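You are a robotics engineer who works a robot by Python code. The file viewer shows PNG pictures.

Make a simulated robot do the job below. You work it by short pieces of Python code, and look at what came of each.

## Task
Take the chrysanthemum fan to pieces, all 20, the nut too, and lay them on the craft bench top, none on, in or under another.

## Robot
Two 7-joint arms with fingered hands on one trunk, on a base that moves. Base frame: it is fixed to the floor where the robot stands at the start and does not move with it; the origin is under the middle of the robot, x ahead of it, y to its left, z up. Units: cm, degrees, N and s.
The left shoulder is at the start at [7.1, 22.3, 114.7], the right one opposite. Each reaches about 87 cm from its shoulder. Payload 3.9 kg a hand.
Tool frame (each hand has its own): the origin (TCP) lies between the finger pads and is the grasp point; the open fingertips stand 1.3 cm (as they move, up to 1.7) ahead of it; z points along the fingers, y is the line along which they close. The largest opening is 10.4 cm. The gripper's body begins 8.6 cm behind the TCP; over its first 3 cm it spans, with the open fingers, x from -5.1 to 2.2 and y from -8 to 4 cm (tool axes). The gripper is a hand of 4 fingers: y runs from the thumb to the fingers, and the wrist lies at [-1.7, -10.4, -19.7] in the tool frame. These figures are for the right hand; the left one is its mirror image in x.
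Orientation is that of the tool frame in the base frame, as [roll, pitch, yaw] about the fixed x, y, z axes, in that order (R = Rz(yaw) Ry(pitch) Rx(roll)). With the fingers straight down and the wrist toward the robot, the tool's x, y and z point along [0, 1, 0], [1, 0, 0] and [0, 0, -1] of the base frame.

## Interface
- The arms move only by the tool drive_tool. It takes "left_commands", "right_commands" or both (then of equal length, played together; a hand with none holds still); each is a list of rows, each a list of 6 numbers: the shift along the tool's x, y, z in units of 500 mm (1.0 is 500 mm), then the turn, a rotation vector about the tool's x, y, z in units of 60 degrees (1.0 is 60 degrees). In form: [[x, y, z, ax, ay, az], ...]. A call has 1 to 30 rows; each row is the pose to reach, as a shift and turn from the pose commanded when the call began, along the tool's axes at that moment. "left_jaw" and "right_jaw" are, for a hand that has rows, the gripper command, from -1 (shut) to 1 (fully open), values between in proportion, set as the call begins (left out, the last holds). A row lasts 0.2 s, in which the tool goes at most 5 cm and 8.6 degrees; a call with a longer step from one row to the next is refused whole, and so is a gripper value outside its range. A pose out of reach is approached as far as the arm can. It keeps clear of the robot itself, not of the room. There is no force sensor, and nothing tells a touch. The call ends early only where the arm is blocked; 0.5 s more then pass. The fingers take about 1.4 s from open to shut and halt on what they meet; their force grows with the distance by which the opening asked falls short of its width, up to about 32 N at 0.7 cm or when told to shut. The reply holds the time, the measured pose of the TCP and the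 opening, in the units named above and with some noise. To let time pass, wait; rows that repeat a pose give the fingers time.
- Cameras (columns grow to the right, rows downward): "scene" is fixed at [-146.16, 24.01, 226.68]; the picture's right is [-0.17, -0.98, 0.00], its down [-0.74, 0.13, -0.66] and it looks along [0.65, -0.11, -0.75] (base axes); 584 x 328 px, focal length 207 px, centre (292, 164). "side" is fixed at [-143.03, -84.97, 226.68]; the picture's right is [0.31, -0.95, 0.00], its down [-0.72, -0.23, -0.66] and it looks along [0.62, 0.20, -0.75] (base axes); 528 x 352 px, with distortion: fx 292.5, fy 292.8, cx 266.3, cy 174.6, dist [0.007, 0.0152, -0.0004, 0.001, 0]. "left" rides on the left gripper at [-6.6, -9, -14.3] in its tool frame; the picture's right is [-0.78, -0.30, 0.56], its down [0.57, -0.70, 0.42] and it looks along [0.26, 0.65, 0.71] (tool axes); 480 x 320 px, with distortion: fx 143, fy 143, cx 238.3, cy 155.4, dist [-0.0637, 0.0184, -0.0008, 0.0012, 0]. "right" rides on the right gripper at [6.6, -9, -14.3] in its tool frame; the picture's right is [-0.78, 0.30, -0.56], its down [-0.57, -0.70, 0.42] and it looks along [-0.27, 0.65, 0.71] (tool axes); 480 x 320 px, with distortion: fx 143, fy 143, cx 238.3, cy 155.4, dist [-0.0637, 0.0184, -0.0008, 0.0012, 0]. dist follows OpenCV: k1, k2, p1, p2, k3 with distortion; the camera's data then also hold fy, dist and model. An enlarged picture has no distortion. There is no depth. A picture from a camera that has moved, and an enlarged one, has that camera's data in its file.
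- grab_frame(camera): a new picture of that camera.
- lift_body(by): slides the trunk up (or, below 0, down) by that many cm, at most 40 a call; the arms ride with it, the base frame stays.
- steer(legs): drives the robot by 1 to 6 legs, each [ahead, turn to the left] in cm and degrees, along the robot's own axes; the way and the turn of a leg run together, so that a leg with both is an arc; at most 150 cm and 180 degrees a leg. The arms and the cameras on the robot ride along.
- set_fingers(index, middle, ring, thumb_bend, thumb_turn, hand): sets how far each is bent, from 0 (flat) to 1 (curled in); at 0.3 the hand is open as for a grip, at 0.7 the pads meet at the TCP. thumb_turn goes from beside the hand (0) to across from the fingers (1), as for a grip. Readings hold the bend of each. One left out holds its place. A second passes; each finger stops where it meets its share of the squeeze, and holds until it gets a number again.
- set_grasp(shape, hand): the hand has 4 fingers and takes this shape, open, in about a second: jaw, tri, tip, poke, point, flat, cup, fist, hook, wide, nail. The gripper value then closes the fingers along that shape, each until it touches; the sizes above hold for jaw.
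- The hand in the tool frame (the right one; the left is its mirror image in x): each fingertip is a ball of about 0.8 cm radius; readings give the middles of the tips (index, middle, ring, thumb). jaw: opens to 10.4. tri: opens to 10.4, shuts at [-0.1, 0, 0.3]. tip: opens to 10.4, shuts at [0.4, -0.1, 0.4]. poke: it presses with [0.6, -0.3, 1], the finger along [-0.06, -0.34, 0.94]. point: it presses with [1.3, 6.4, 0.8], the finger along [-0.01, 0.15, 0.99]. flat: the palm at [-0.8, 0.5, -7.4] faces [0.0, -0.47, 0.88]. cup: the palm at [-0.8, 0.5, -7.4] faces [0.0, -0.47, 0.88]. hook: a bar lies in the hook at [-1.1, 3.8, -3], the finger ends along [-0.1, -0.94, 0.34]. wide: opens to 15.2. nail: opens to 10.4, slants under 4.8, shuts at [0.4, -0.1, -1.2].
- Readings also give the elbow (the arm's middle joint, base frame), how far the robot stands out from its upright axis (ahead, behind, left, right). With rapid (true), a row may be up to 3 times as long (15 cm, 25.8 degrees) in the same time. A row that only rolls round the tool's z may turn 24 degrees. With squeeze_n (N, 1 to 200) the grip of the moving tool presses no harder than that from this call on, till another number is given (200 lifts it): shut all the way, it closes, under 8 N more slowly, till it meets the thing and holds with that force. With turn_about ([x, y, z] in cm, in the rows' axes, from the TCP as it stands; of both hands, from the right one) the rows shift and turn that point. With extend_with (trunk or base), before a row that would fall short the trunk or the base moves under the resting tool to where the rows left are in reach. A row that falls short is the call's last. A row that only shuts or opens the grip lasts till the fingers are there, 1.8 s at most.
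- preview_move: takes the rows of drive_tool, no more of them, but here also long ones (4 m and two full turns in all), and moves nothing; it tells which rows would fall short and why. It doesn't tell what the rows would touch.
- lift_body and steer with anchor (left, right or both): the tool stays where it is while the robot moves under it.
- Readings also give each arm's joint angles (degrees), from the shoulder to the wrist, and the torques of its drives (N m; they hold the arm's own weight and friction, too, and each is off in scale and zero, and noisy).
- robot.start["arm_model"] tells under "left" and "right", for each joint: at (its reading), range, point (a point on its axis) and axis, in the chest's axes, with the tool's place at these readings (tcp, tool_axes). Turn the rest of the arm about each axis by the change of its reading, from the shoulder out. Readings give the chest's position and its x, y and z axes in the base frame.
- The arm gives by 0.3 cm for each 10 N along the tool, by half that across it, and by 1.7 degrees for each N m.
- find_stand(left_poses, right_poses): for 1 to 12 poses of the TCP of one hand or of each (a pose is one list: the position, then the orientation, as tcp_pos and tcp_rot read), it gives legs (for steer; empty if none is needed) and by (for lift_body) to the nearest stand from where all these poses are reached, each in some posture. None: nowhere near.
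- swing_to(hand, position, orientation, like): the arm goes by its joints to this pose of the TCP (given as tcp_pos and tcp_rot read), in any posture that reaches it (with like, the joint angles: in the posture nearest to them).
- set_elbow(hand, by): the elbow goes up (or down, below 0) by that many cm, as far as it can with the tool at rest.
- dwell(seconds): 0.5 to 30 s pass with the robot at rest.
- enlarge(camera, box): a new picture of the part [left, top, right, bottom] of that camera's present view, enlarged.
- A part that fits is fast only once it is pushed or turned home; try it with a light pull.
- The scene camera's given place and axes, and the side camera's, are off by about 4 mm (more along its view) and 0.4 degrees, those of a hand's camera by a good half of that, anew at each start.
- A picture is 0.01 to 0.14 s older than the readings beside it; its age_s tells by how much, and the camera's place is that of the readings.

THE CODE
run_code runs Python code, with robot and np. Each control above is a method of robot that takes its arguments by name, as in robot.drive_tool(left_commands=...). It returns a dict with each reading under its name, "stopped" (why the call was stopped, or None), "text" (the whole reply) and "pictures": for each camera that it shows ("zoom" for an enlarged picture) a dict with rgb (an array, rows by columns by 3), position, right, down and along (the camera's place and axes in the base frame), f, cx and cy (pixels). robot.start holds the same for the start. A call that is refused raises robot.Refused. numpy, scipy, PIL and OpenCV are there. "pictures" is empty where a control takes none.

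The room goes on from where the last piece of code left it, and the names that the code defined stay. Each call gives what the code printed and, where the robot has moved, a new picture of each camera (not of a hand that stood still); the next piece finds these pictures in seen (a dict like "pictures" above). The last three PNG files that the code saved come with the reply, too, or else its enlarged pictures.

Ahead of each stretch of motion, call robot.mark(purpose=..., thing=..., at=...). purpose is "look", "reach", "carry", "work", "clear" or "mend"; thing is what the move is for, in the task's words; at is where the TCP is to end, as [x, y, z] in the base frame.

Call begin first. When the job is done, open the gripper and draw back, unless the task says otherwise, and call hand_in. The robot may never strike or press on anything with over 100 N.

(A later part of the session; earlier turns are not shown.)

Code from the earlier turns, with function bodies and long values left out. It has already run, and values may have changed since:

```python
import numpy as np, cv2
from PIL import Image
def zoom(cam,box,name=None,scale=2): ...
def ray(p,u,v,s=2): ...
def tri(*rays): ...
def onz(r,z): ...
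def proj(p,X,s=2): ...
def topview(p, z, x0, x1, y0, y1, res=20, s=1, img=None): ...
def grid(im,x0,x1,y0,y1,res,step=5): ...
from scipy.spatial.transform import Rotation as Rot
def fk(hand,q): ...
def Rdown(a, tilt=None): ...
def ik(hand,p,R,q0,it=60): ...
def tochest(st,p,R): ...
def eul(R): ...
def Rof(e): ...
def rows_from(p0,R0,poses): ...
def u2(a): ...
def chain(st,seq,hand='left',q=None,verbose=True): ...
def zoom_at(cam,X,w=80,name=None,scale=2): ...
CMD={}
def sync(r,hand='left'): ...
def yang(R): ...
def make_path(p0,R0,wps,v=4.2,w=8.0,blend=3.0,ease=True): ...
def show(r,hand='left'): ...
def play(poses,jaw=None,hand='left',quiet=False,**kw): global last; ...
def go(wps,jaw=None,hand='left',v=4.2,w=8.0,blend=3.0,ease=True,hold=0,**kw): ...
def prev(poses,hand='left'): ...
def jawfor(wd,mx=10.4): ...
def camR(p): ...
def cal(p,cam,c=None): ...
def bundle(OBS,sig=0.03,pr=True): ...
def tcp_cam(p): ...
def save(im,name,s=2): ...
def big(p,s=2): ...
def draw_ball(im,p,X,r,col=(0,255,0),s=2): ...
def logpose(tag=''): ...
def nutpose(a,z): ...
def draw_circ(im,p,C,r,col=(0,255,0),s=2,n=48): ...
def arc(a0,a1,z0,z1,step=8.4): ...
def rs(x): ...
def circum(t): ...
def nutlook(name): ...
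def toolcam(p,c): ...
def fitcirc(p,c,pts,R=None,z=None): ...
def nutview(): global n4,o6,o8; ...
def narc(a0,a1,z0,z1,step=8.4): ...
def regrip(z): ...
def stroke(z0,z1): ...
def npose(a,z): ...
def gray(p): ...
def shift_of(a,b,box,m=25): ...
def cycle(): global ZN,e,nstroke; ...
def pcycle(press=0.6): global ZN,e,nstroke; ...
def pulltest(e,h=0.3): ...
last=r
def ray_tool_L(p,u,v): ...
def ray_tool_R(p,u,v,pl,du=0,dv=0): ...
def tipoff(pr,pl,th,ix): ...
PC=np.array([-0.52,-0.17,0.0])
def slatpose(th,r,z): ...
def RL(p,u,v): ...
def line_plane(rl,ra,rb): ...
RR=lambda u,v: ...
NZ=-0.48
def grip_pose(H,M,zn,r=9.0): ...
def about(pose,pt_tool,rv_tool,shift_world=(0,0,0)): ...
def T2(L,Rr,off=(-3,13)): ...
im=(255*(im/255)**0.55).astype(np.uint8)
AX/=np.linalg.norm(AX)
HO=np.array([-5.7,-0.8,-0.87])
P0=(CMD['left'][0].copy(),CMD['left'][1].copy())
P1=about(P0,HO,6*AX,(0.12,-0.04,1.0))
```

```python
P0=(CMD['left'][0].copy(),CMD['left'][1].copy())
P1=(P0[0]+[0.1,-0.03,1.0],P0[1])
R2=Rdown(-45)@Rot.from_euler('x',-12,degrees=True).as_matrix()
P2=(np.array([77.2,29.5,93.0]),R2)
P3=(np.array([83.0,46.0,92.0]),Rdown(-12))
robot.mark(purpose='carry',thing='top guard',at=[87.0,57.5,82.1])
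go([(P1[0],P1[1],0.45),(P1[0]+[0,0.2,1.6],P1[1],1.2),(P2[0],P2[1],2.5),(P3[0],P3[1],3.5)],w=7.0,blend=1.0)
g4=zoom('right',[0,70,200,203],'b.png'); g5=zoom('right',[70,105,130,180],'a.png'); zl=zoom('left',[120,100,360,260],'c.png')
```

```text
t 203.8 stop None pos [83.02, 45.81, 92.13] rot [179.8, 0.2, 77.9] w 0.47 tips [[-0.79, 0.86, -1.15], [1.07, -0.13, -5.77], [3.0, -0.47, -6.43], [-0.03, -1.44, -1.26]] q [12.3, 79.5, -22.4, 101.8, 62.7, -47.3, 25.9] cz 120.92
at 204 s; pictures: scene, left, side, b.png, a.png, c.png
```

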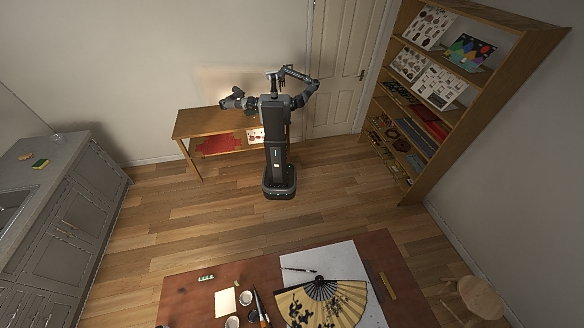

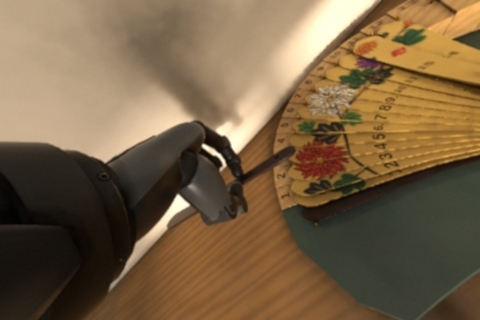

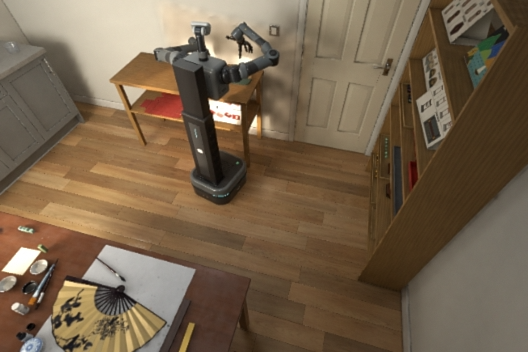

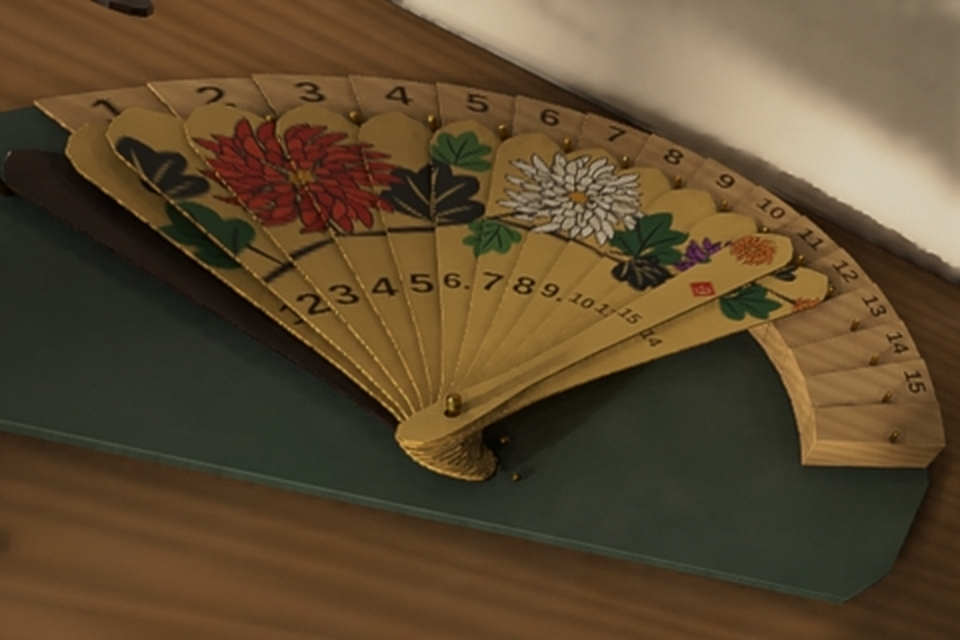

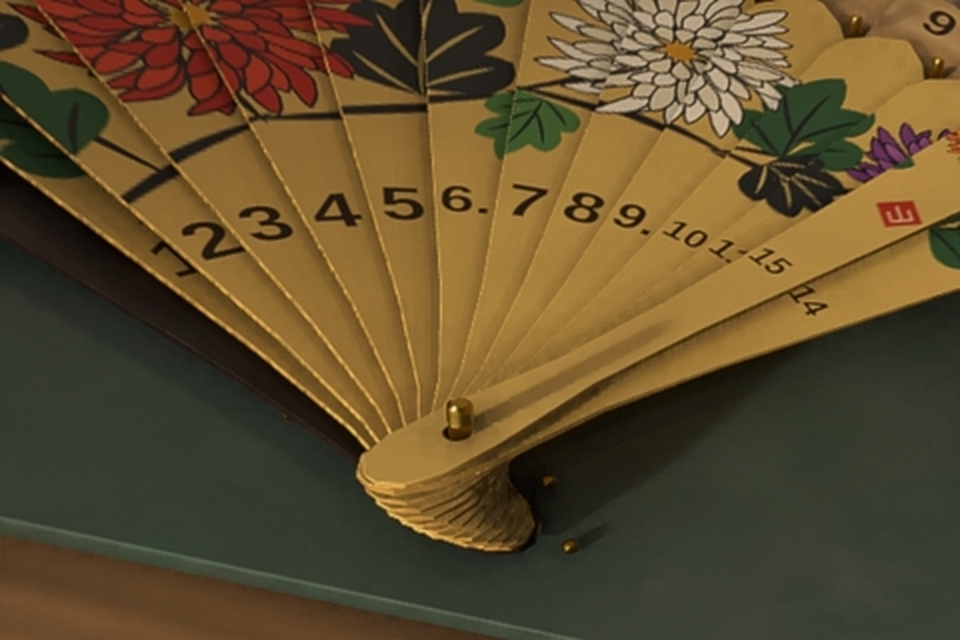

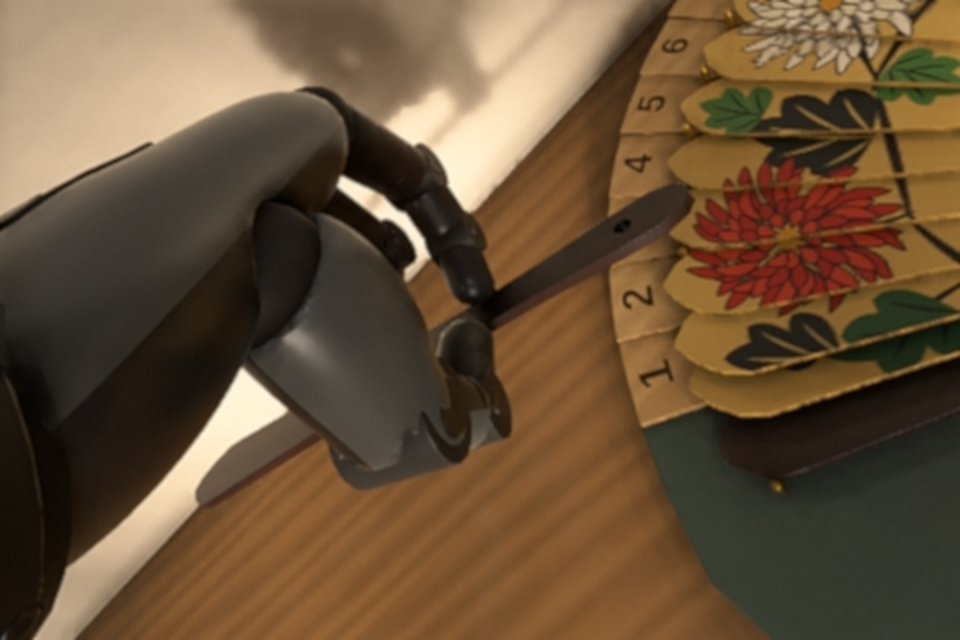

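```python
def tip_from(zl,H,uv,L=20.6):
    o,d=ray_tool_L(zl,*uv); b=d@(o-H); disc=b*b-((o-H)@(o-H)-L*L); return o+d*(-b+np.sqrt(disc))
o,d=ray_tool_L(zl,622,226); Hh=np.array([-5.7,-0.8,-1.07]); print('hole ray miss',(o+d*((Hh-o)@d)).round(2))
Tp=tip_from(zl,Hh,(199,493)); e=(Tp-Hh)/20.6; print(Tp.round(2),'yaw',np.degrees(np.arctan2(e[1],e[0])),'pitch(tip down +)',np.degrees(np.arcsin(e[2])))
pl=robot.grab_frame(camera='left')['pictures']['left']
im=topview(cal(pl,'left'),82.0,40,105,20,110,res=9); Image.fromarray(im).save('c.png')
```

```text
hole ray miss [-5.74 -0.78 -1.08]
[14.79  0.71  0.46] yaw 4.213299221771626 pitch(tip down +) 4.260120649139429
at 204 s; pictures: c.png
```

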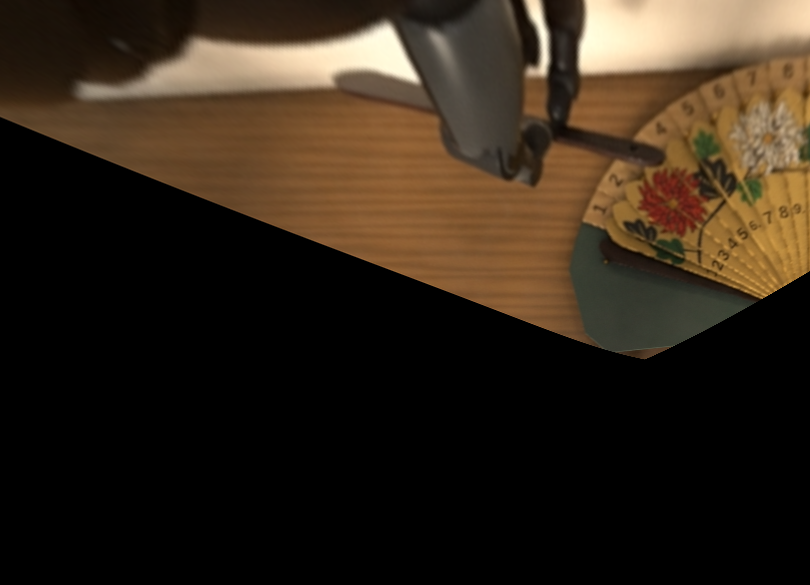

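```python
zl=zoom('left',[340,0,480,140],'c.png'); zr=zoom('right',[85,95,185,170],'a.png'); print(zl['f'],zr['f'],zl['rgb'].shape,zr['rgb'].shape)
logpose('carry')
```

```text
308.9 576.5 (320, 480, 3) (320, 480, 3)
carry cmd [83. 46. 92.] read-cmd [ 0.02 -0.19  0.13] cam-cmd [ 0.22 -0.09  0.16] rot [-0.23 -0.23  0.19]
at 204 s; pictures: c.png, a.png
```

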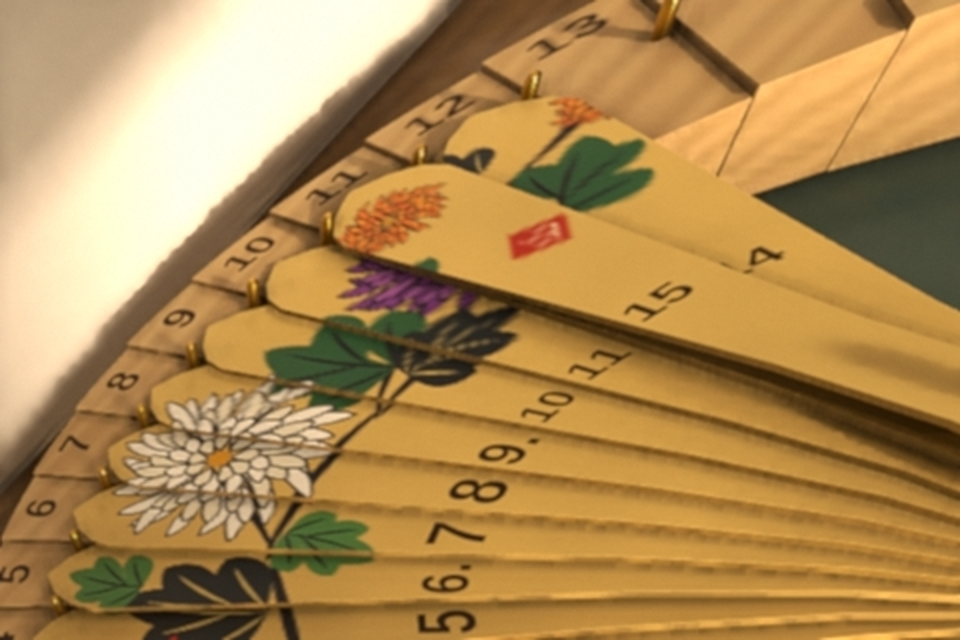

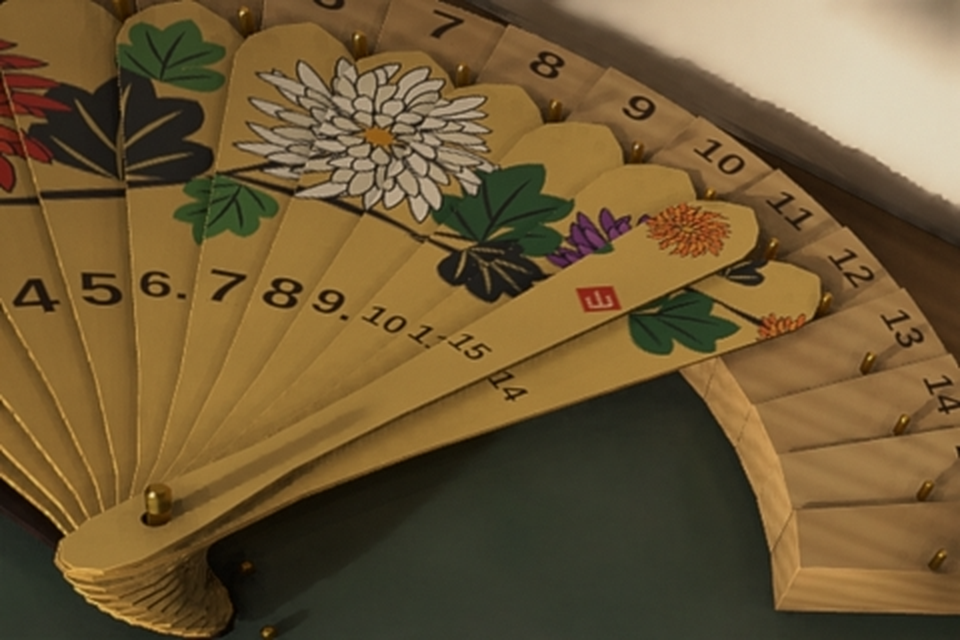

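```python
def TW(L,Rr,zl_=None,zr_=None):
    a=zl if zl_ is None else zl_; b=zr if zr_ is None else zr_
    X,e=tri(ray(cal(a,'left'),*L),ray(cal(b,'right'),Rr[0]+3,Rr[1]-12))
    return X,e
for nm,L,Rr in [('seal',(540,237),(599,299)),('15',(658,301),(469,347)),('4of14',(765,258),(514,395)),('10',(547,406),(385,319)),('8',(478,490),(283,294)),('5',(447,621),(103,290)),('flower',(219,459),(378,136)),('orange',(393,217),(686,229))]:
    X,e=TW(L,Rr); d=X[:2]-[71.35,23.25]; print(nm,X,e,'r',np.hypot(*d).round(2),'th',np.degrees(np.arctan2(d[1],d[0])).round(1))
print(onz(ray(cal(zr,'right'),155+3,516-12),87.6))
```

```text
seal [84.11 18.36 86.94] [0.06, 0.06] r 13.66 th -21.0
15 [80.26 20.43 87.09] [0.01, 0.01] r 9.35 th -17.6
4of14 [79.4  18.66 86.87] [0.02, 0.02] r 9.27 th -29.7
10 [80.54 23.02 86.04] [0.02, 0.02] r 9.19 th -1.4
8 [80.2  25.65 85.59] [0.01, 0.01] r 9.17 th 15.2
5 [78.31 29.18 84.96] [0.02, 0.02] r 9.14 th 40.4
flower [87.37 27.03 85.36] [0.06, 0.06] r 16.46 th 13.3
orange [88.77 17.52 86.73] [0.06, 0.06] r 18.34 th -18.2
[71.51 23.37 87.6 ]
at 204 s; pictures: none, as the robot has not moved
```

```python
def Ry(d): return Rot.from_euler('y',d,degrees=True).as_matrix()
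def Rx(d): return Rot.from_euler('x',d,degrees=True).as_matrix()
Rp=Rdown(6.7)@Ry(3.5)
pp=np.array([86.5,58.0,82.0])
robot.mark(purpose='carry',thing='top guard',at=[float(x) for x in pp])
go([(np.array([86.2,57.0,87.0]),Rp,3.5),(pp+[0,0,1.5],Rp,2.0),(pp,Rp,0.6)],w=7.0,blend=2.5)
zl=zoom('left',[120,100,360,260],'b.png')
robot.mark(purpose='clear',thing='top guard',at=[float(x) for x in pp+[0,0,3]])
play([CMD['left']],jaw=jawfor(2.8))
zl=zoom('left',[120,100,360,260],'c.png')
```

```text
t 205.9 stop None pos [86.66, 57.82, 82.0] rot [179.9, -3.4, 96.4] w 0.47 tips [[-0.79, 0.86, -1.15], [1.07, -0.13, -5.77], [3.0, -0.47, -6.43], [-0.03, -1.44, -1.26]] q [17.6, 66.1, -29.2, 74.2, 49.2, -41.4, 30.6] cz 120.92
t 207.4 stop None pos [86.46, 57.82, 81.79] rot [179.9, -3.4, 96.5] w 2.81 tips [[-0.84, 2.06, -1.21], [1.06, -0.37, -4.63], [3.02, -0.7, -5.32], [-0.05, -2.26, -1.25]] q [17.6, 66.0, -29.3, 74.1, 49.2, -41.4, 30.6] cz 120.92
at 207 s; pictures: scene, left, side, b.png, c.png
```

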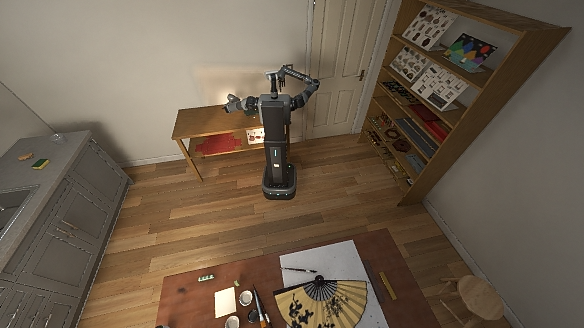

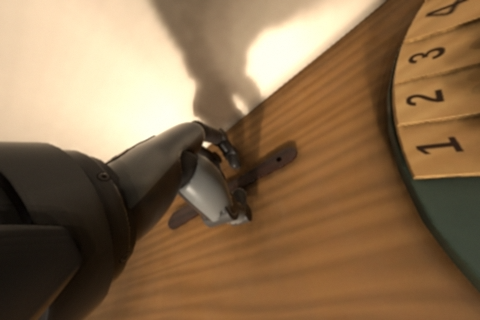

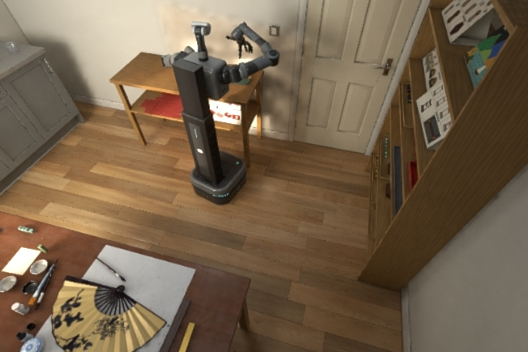

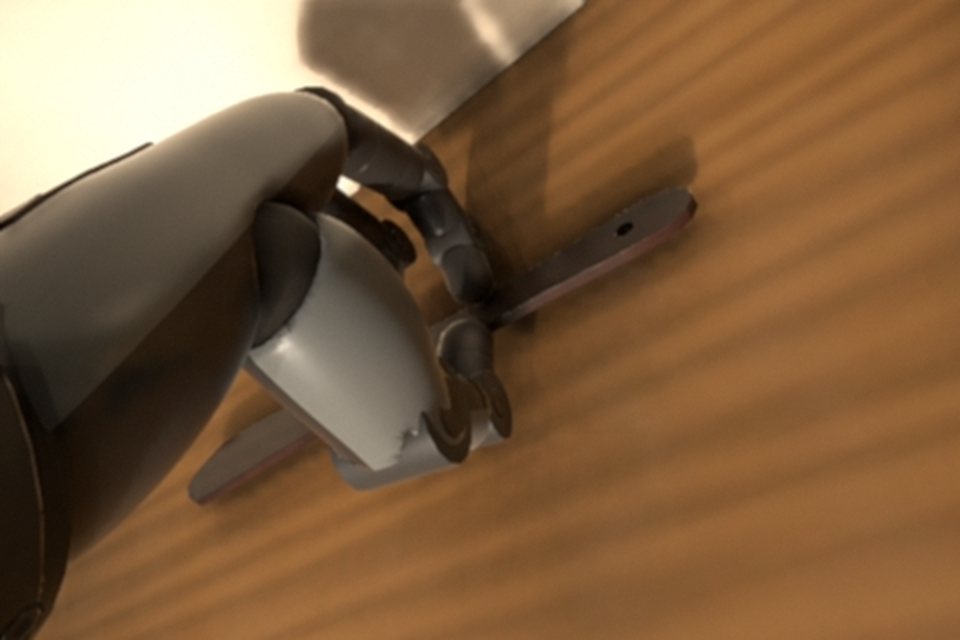

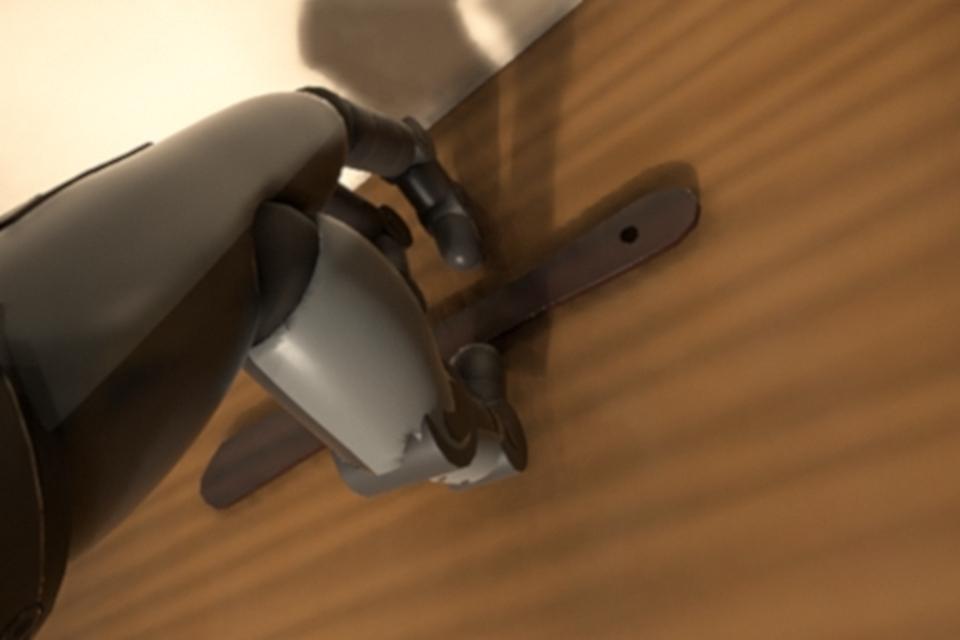

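```python
def onz_t(zl,u,v,z):
    o,d=ray_tool_L(zl,u,v); return (o+d*(z-o[2])/d[2]).round(2)
for nm,uv,z in [('hole',(629,234),-0.9),('near',(520,322),-0.6),('far',(470,305),-0.55),('tipL',(215,500),0.35)]:
    print(nm,onz_t(zl,*uv,z))
POST=np.array([71.5,23.45])
def slatpose(th,r,z,yo=4.5,roll=0.0):
    R=Rdown(th-90+yo)@Rx(roll); return (np.r_[POST+r*u2(th),z]-R@(PC+[0,0,NZ]),R)
H1=slatpose(-18.5,7.5,88.6)
print(H1[0])
p0,R0=CMD['left']
wps=[(p0+[0,0,2.5],R0,1.5),(np.array([84.0,48.0,91.5]),Rdown(-15),4.2),(H1[0]+[0.5,3.0,3.5],Rdown(-98),4.2),(H1[0],H1[1],1.5)]
ps=make_path(p0,R0,wps,blend=2.5); print(len(ps)); prev(ps)
```

```text
hole [-5.77 -1.01 -0.9 ]
near [-1.69 -1.31 -0.6 ]
far [-0.3   0.23 -0.55]
tipL [13.59 -0.07  0.35]
[79.07585447 20.77946542 88.12      ]
20
at 207 s; pictures: scene, side
```

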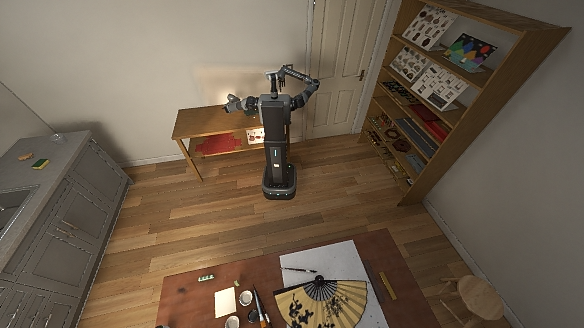

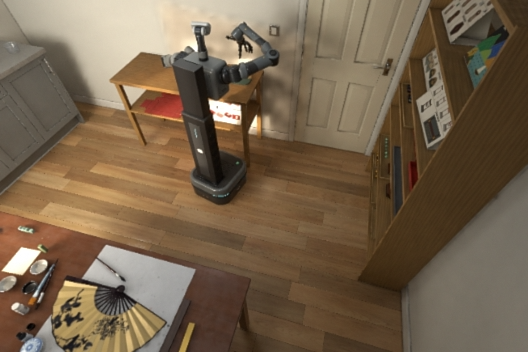

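```python
wps=[(p0+R0@[0,-0.45,0]+[0,0,0.15],R0,0.5),(p0+R0@[0,-0.5,0]+[0,0,2.5],R0,1.5),(np.array([84.0,48.0,91.5]),Rdown(-15),4.2),(H1[0]+[0.5,3.0,3.5],Rdown(-98),4.2),(H1[0],H1[1],1.5)]
ps=make_path(p0,R0,wps,blend=2.5); t=prev(ps); print(t)
```

```text
every row is in reach
left fingertips at the last pose, as now bent (base frame): [[77.6, 18.7, 89.2], [80.1, 20.7, 92.6], [82.1, 20.5, 93.4], [79.5, 22.8, 89.3]]
at 207 s; pictures: scene, side
```

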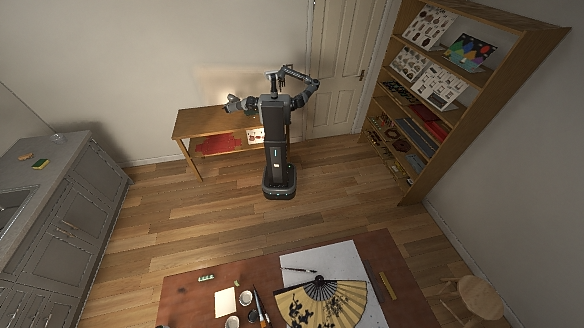

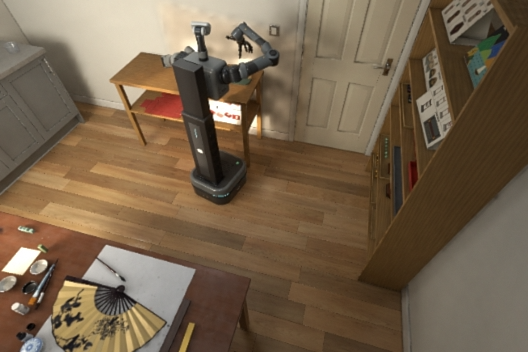

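```python
robot.mark(purpose='reach',thing='slat 15',at=[float(x) for x in H1[0]])
play(ps)
logpose('hover15')
zr=zoom('right',[85,105,160,175],'a.png'); zl=zoom('left',[190,120,340,220],'c.png'); g4=zoom('right',[0,40,200,203],'b.png')
```

```text
t 212.0 stop None pos [78.86, 20.36, 87.92] rot [-179.9, 0.0, -14.2] w 2.81 tips [[-0.84, 2.06, -1.21], [1.06, -0.37, -4.63], [3.02, -0.7, -5.32], [0.01, -2.36, -1.24]] q [44.1, 48.8, -37.5, 81.3, 96.6, -78.8, -65.5] cz 120.75
hover15 cmd [79.08 20.78 88.12] read-cmd [-0.22 -0.42 -0.2 ] cam-cmd [-0.12 -0.23 -0.1 ] rot [ 0.05  0.17 -0.2 ]
at 212 s; pictures: scene, left, side, a.png, c.png, b.png
```

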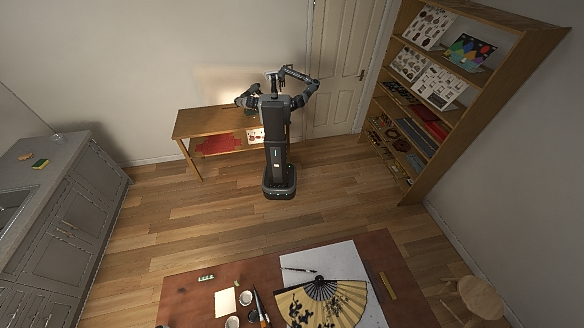

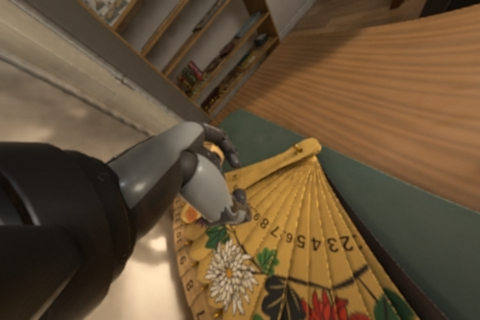

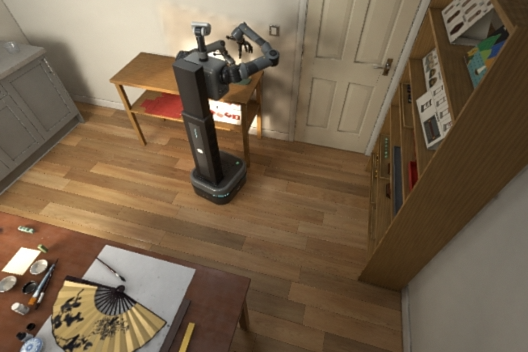

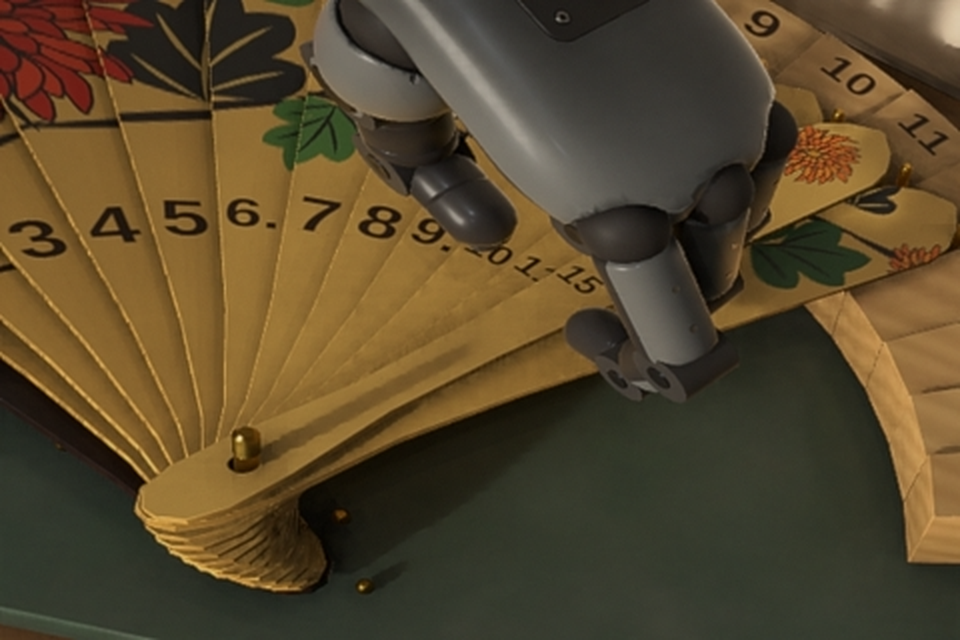

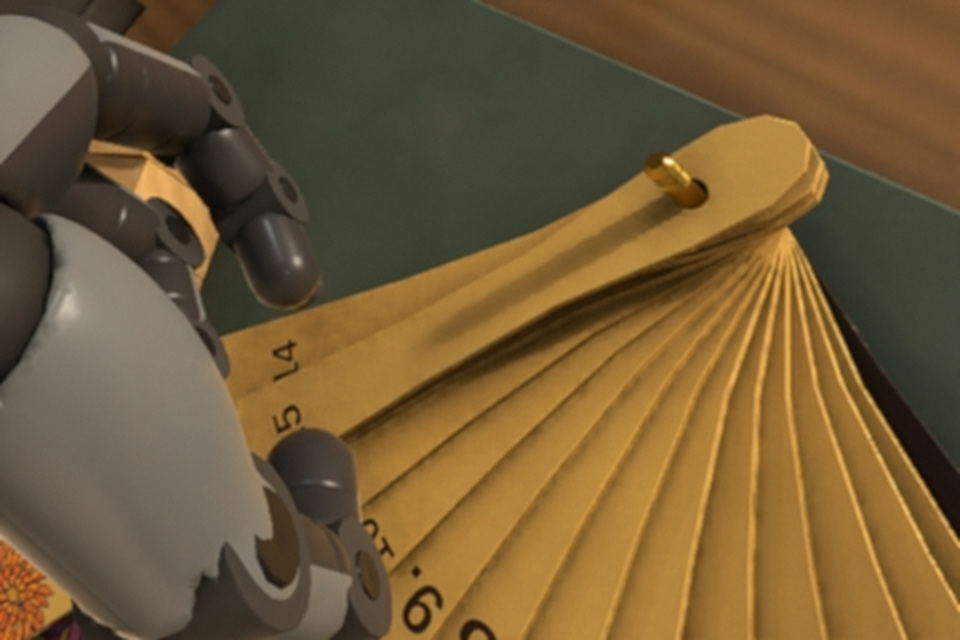

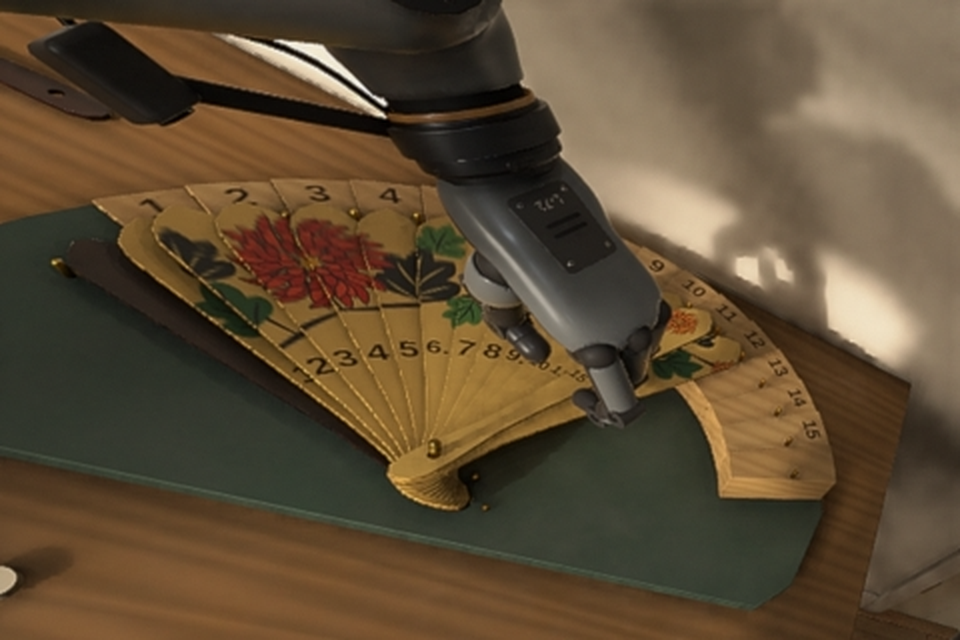

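```python
pc,Rc=tcp_cam(zl); cc=cal(zr,'right'); T=last['left_fingertips']
im=np.array(Image.open('a.png'))
off=np.array([-3,12])*zr['f']/575
def drawtips(im,zr,zl,off):
    pc,Rc=tcp_cam(zl); cc=cal(zr,'right'); cc=dict(cc); cc['cx']=cc['cx']+off[0]/2; cc['cy']=cc['cy']+off[1]/2
    T=last['left_fingertips']
    draw_ball(im,cc,pc+Rc@np.array(T[3]),0.87); draw_ball(im,cc,pc+Rc@np.array(T[0]),0.72)
drawtips(im,zr,zl,off); Image.fromarray(im[130:420,380:760]).resize((1140,870),Image.LANCZOS).save('a.png')
def T2(L,Rr):
    return tri(ray_tool_L(zl,*L),ray_tool_R(zr,*Rr,zl,off[0],off[1]))
for nm,L,Rr in [('hole',(693,192),(243,463)),('top',(657,161),(246,433)),('5of15',(288,418),(585,285)),('9',(420,607),(425,232))]:
    print(nm,*T2(L,Rr))
```

```text
hole [-8.06 -0.81  0.25] [0.07, 0.07]
top [-7.81 -0.75 -1.12] [0.07, 0.07]
5of15 [1.02 0.12 0.66] [0.11, 0.11]
9 [ 0.2  -4.14  1.9 ] [0.05, 0.05]
at 212 s; pictures: a.png
```

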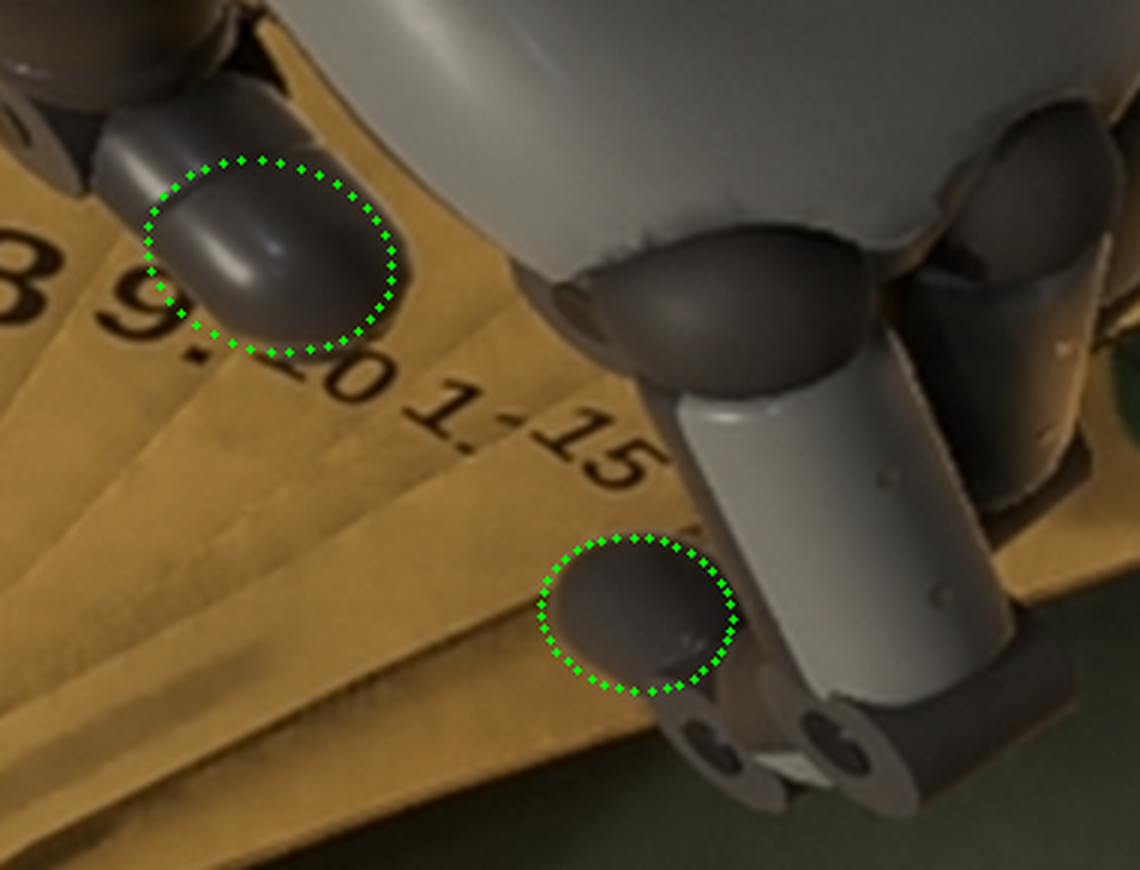

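```python
def onplane(r,z0,s,x0):
    o,d=r; t=(z0+s*(o[0]-x0)-o[2])/(d[2]-s*d[0]); return (o+t*d).round(2)
for nm,pts in [('near',[(345,434),(450,369),(553,304),(740,228)]),('far',[(240,398),(400,322),(500,268),(585,208)])]:
    print(nm,[tuple(onplane(ray_tool_L(zl,*p),0.25,0.045,-8.06)) for p in pts])
for nm,pts in [('left',[(555,262),(450,322),(340,385),(255,424)]),('right',[(560,328),(480,367),(390,412),(300,480)])]:
    print(nm,[tuple(onplane(ray_tool_R(zr,*p,zl,*off),0.25,0.045,-8.06)) for p in pts])
z2=zoom('left',[235,155,305,200],'c.png')
im=np.array(Image.open('c.png')).astype(float); im=(255*(im/255)**0.7).astype(np.uint8); Image.fromarray(im).save('c.png')
```

```text
near [(np.float64(-0.22), np.float64(-0.97), np.float64(0.6)), (np.float64(-2.77), np.float64(-1.07), np.float64(0.49)), (np.float64(-5.06), np.float64(-1.13), np.float64(0.38)), (np.float64(-8.32), np.float64(-1.87), np.float64(0.24))]
far [(np.float64(1.9), np.float64(1.22), np.float64(0.7)), (np.float64(-2.26), np.float64(0.44), np.float64(0.51)), (np.float64(-4.56), np.float64(0.14), np.float64(0.41)), (np.float64(-6.5), np.float64(0.15), np.float64(0.32))]
left [(np.float64(1.2), np.float64(-0.92), np.float64(0.67)), (np.float64(-2.11), np.float64(-1.05), np.float64(0.52)), (np.float64(-5.16), np.float64(-1.16), np.float64(0.38)), (np.float64(-7.08), np.float64(-1.43), np.float64(0.29))]
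right [(np.float64(-0.43), np.float64(0.72), np.float64(0.59)), (np.float64(-2.71), np.float64(0.4), np.float64(0.49)), (np.float64(-5.05), np.float64(0.09), np.float64(0.39)), (np.float64(-7.64), np.float64(0.28), np.float64(0.27))]
at 212 s; pictures: c.png
```

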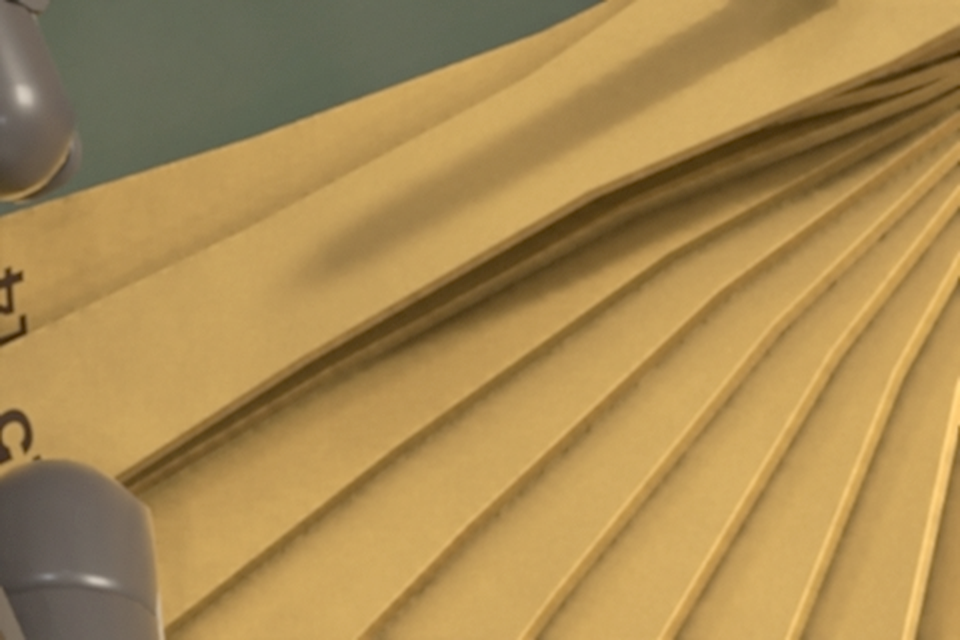

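```python
def rel_pose(G,rv=(0,0,0)):
    """pose that puts the pinch centre (nail level) on tool-frame point G, turned by rv (deg, tool axes)"""
    p0,R0=CMD['left']; R1=R0@Rot.from_rotvec(np.radians(rv)).as_matrix()
    return p0+R0@np.array(G,float)-R1@(PC+[0,0,NZ]),R1
G1=rel_pose((-0.5,-0.13,1.0),(-5,-2.5,0.5))
robot.mark(purpose='reach',thing='slat 15',at=[float(x) for x in G1[0]])
zr0=zr
go([G1],v=0.5,w=3,ease=True)
logpose('down15')
zr=zoom('right',[85,105,160,175],'a.png'); zl=zoom('left',[190,120,340,220],'c.png'); z2=zoom('right',[105,122,145,149],'b.png')
```

```text
t 213.2 stop None pos [78.94, 20.41, 86.65] rot [174.8, 2.3, -14.7] w 2.84 tips [[-0.84, 2.06, -1.21], [1.06, -0.37, -4.63], [3.02, -0.7, -5.32], [0.01, -2.36, -1.24]] q [44.1, 46.0, -35.8, 74.2, 100.7, -80.8, -70.8] cz 120.75
down15 cmd [79.05 20.7  86.63] read-cmd [-0.11 -0.29  0.02] cam-cmd [ 0.01 -0.18  0.08] rot [-0.17  0.03 -0.09]
at 215 s; pictures: scene, left, side, a.png, c.png, b.png
```

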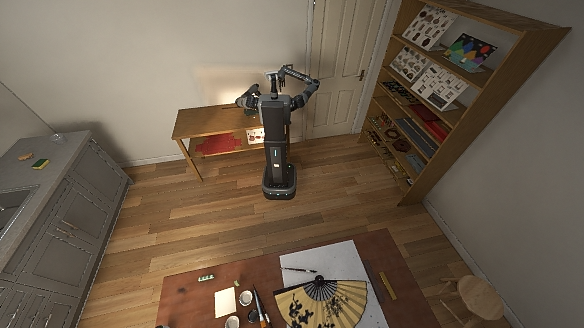

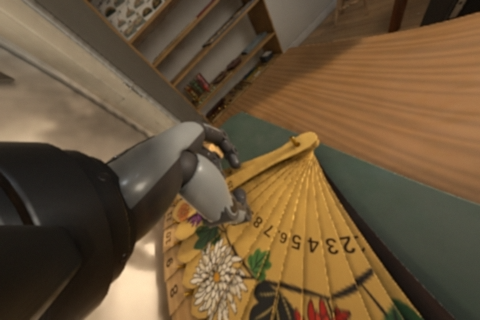

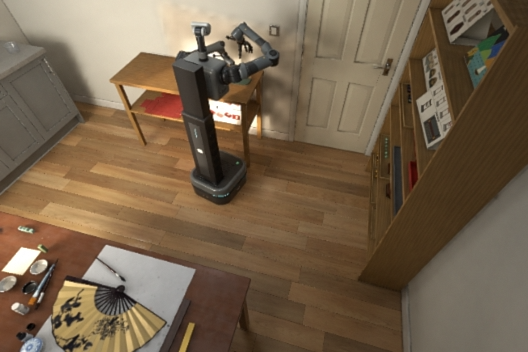

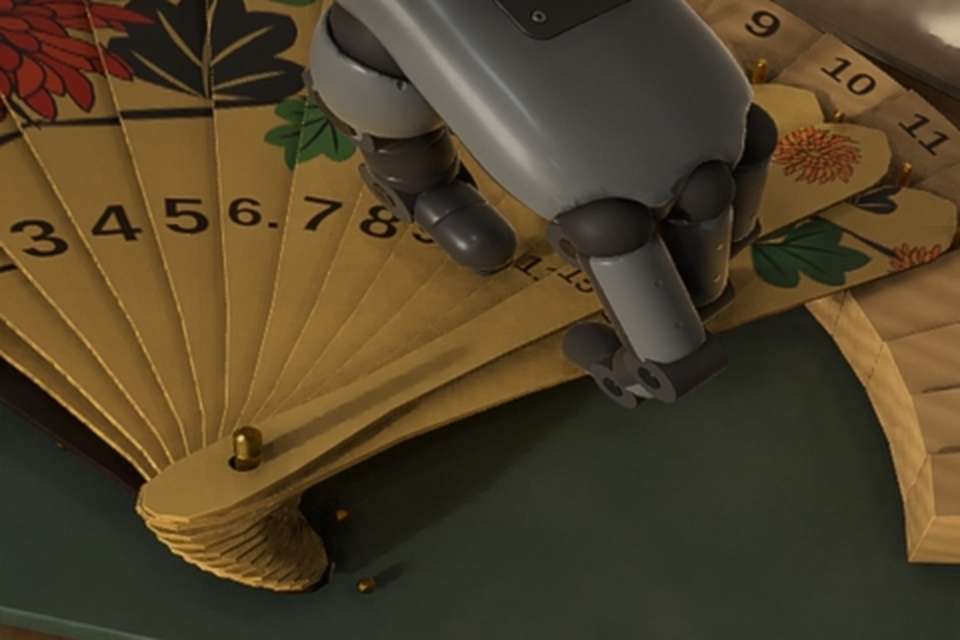

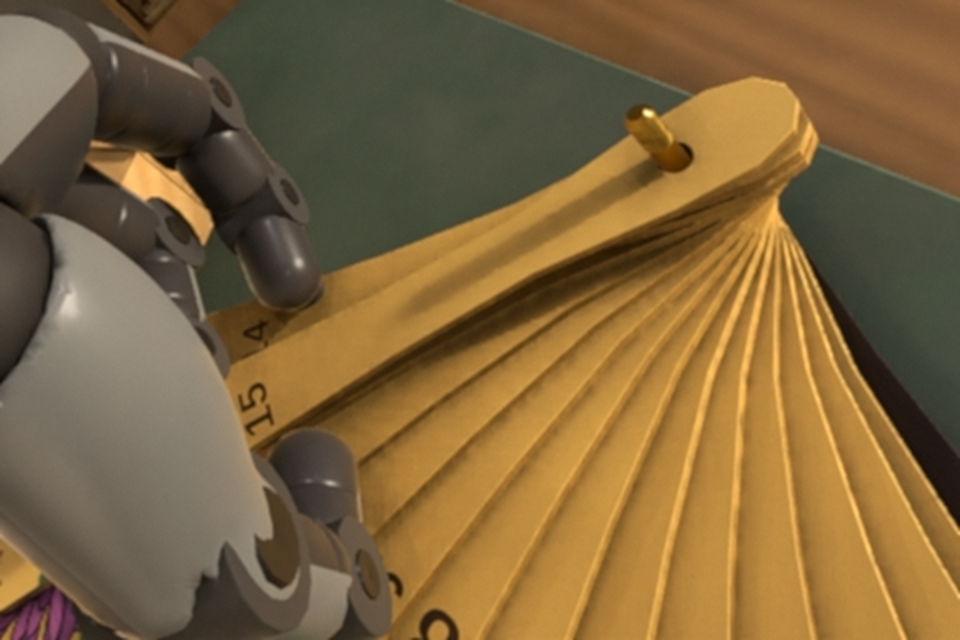

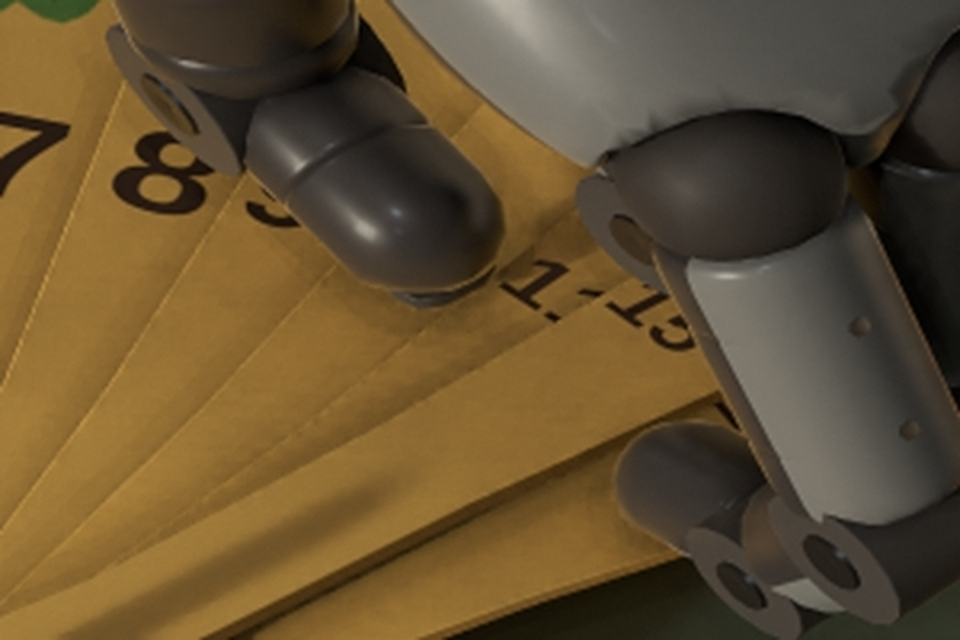

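```python
def fit_off(zr,zl,off0,show=None):
    """refine the right-image offset by matching the two fingertip balls against the dark finger mask"""
    return off0
im=np.array(Image.open('a.png')); drawtips(im,zr,zl,off); Image.fromarray(im[150:440,380:760]).resize((1140,870),Image.LANCZOS).save('a.png')
for nm,L,Rr in [('hole',(679,157),(245,463)),('top',(639,113),(248,433)),('15',(256,408),(580,279))]:
    print(nm,*T2(L,Rr))
for nm,L,Ra,Rb in [('left',(320,401),(555,262),(450,322)),('right',(300,331),(560,328),(480,367))]:
    print(nm,line_plane(ray_tool_L(zl,*L),ray_tool_R(zr,*Ra,zl,*off),ray_tool_R(zr,*Rb,zl,*off)))
```

```text
hole [-8.18 -0.68 -0.73] [0.04, 0.04]
top [-7.99 -0.49 -2.13] [0.04, 0.04]
15 [ 0.95 -0.09 -0.64] [0.09, 0.09]
left [-0.6  -0.9  -0.82]
right [-0.64  0.8  -0.68]
at 215 s; pictures: a.png
```

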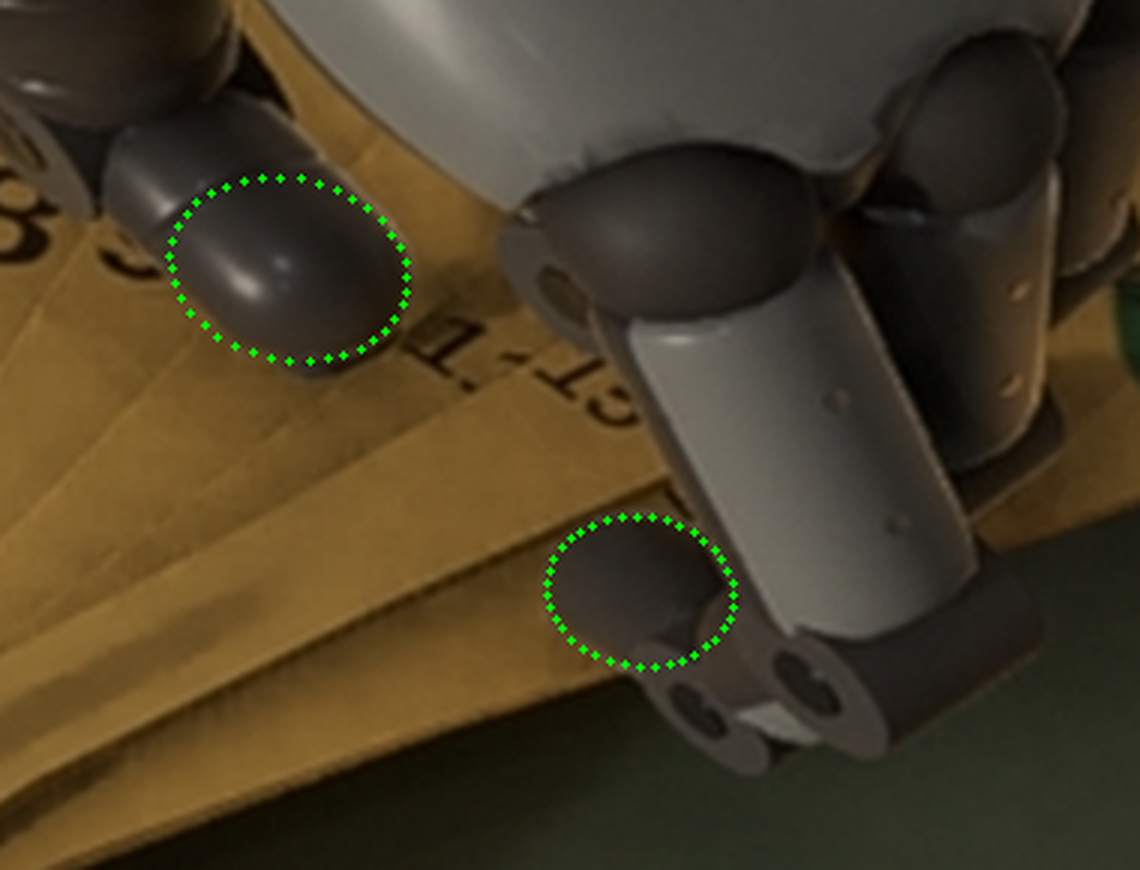

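```python
p0,R0=CMD['left']
P1=(p0+R0@[0,0.1,0.22],R0)
play([P1],quiet=True)
z2=zoom('right',[105,122,145,149],'b.png')
play([P1],jaw=-1,squeeze_n=6)
logpose('shut15')
zr=zoom('right',[85,105,160,175],'a.png'); zl=zoom('left',[190,120,340,220],'c.png')
```

```text
t 220.5 stop None pos [78.89, 20.24, 86.64] rot [174.8, 2.2, -14.8] w 1.32 tips [[-0.82, 1.18, -1.26], [1.12, -0.38, -5.01], [3.02, -0.69, -5.74], [-0.07, -1.62, -1.27]] q [44.1, 45.8, -36.0, 74.2, 100.6, -80.5, -70.6] cz 120.72
shut15 cmd [79.01 20.58 86.42] read-cmd [-0.12 -0.34  0.22] cam-cmd [ 0.01 -0.23  0.3 ] rot [-0.29 -0.   -0.05]
at 221 s; pictures: scene, left, side, b.png, a.png, c.png
```

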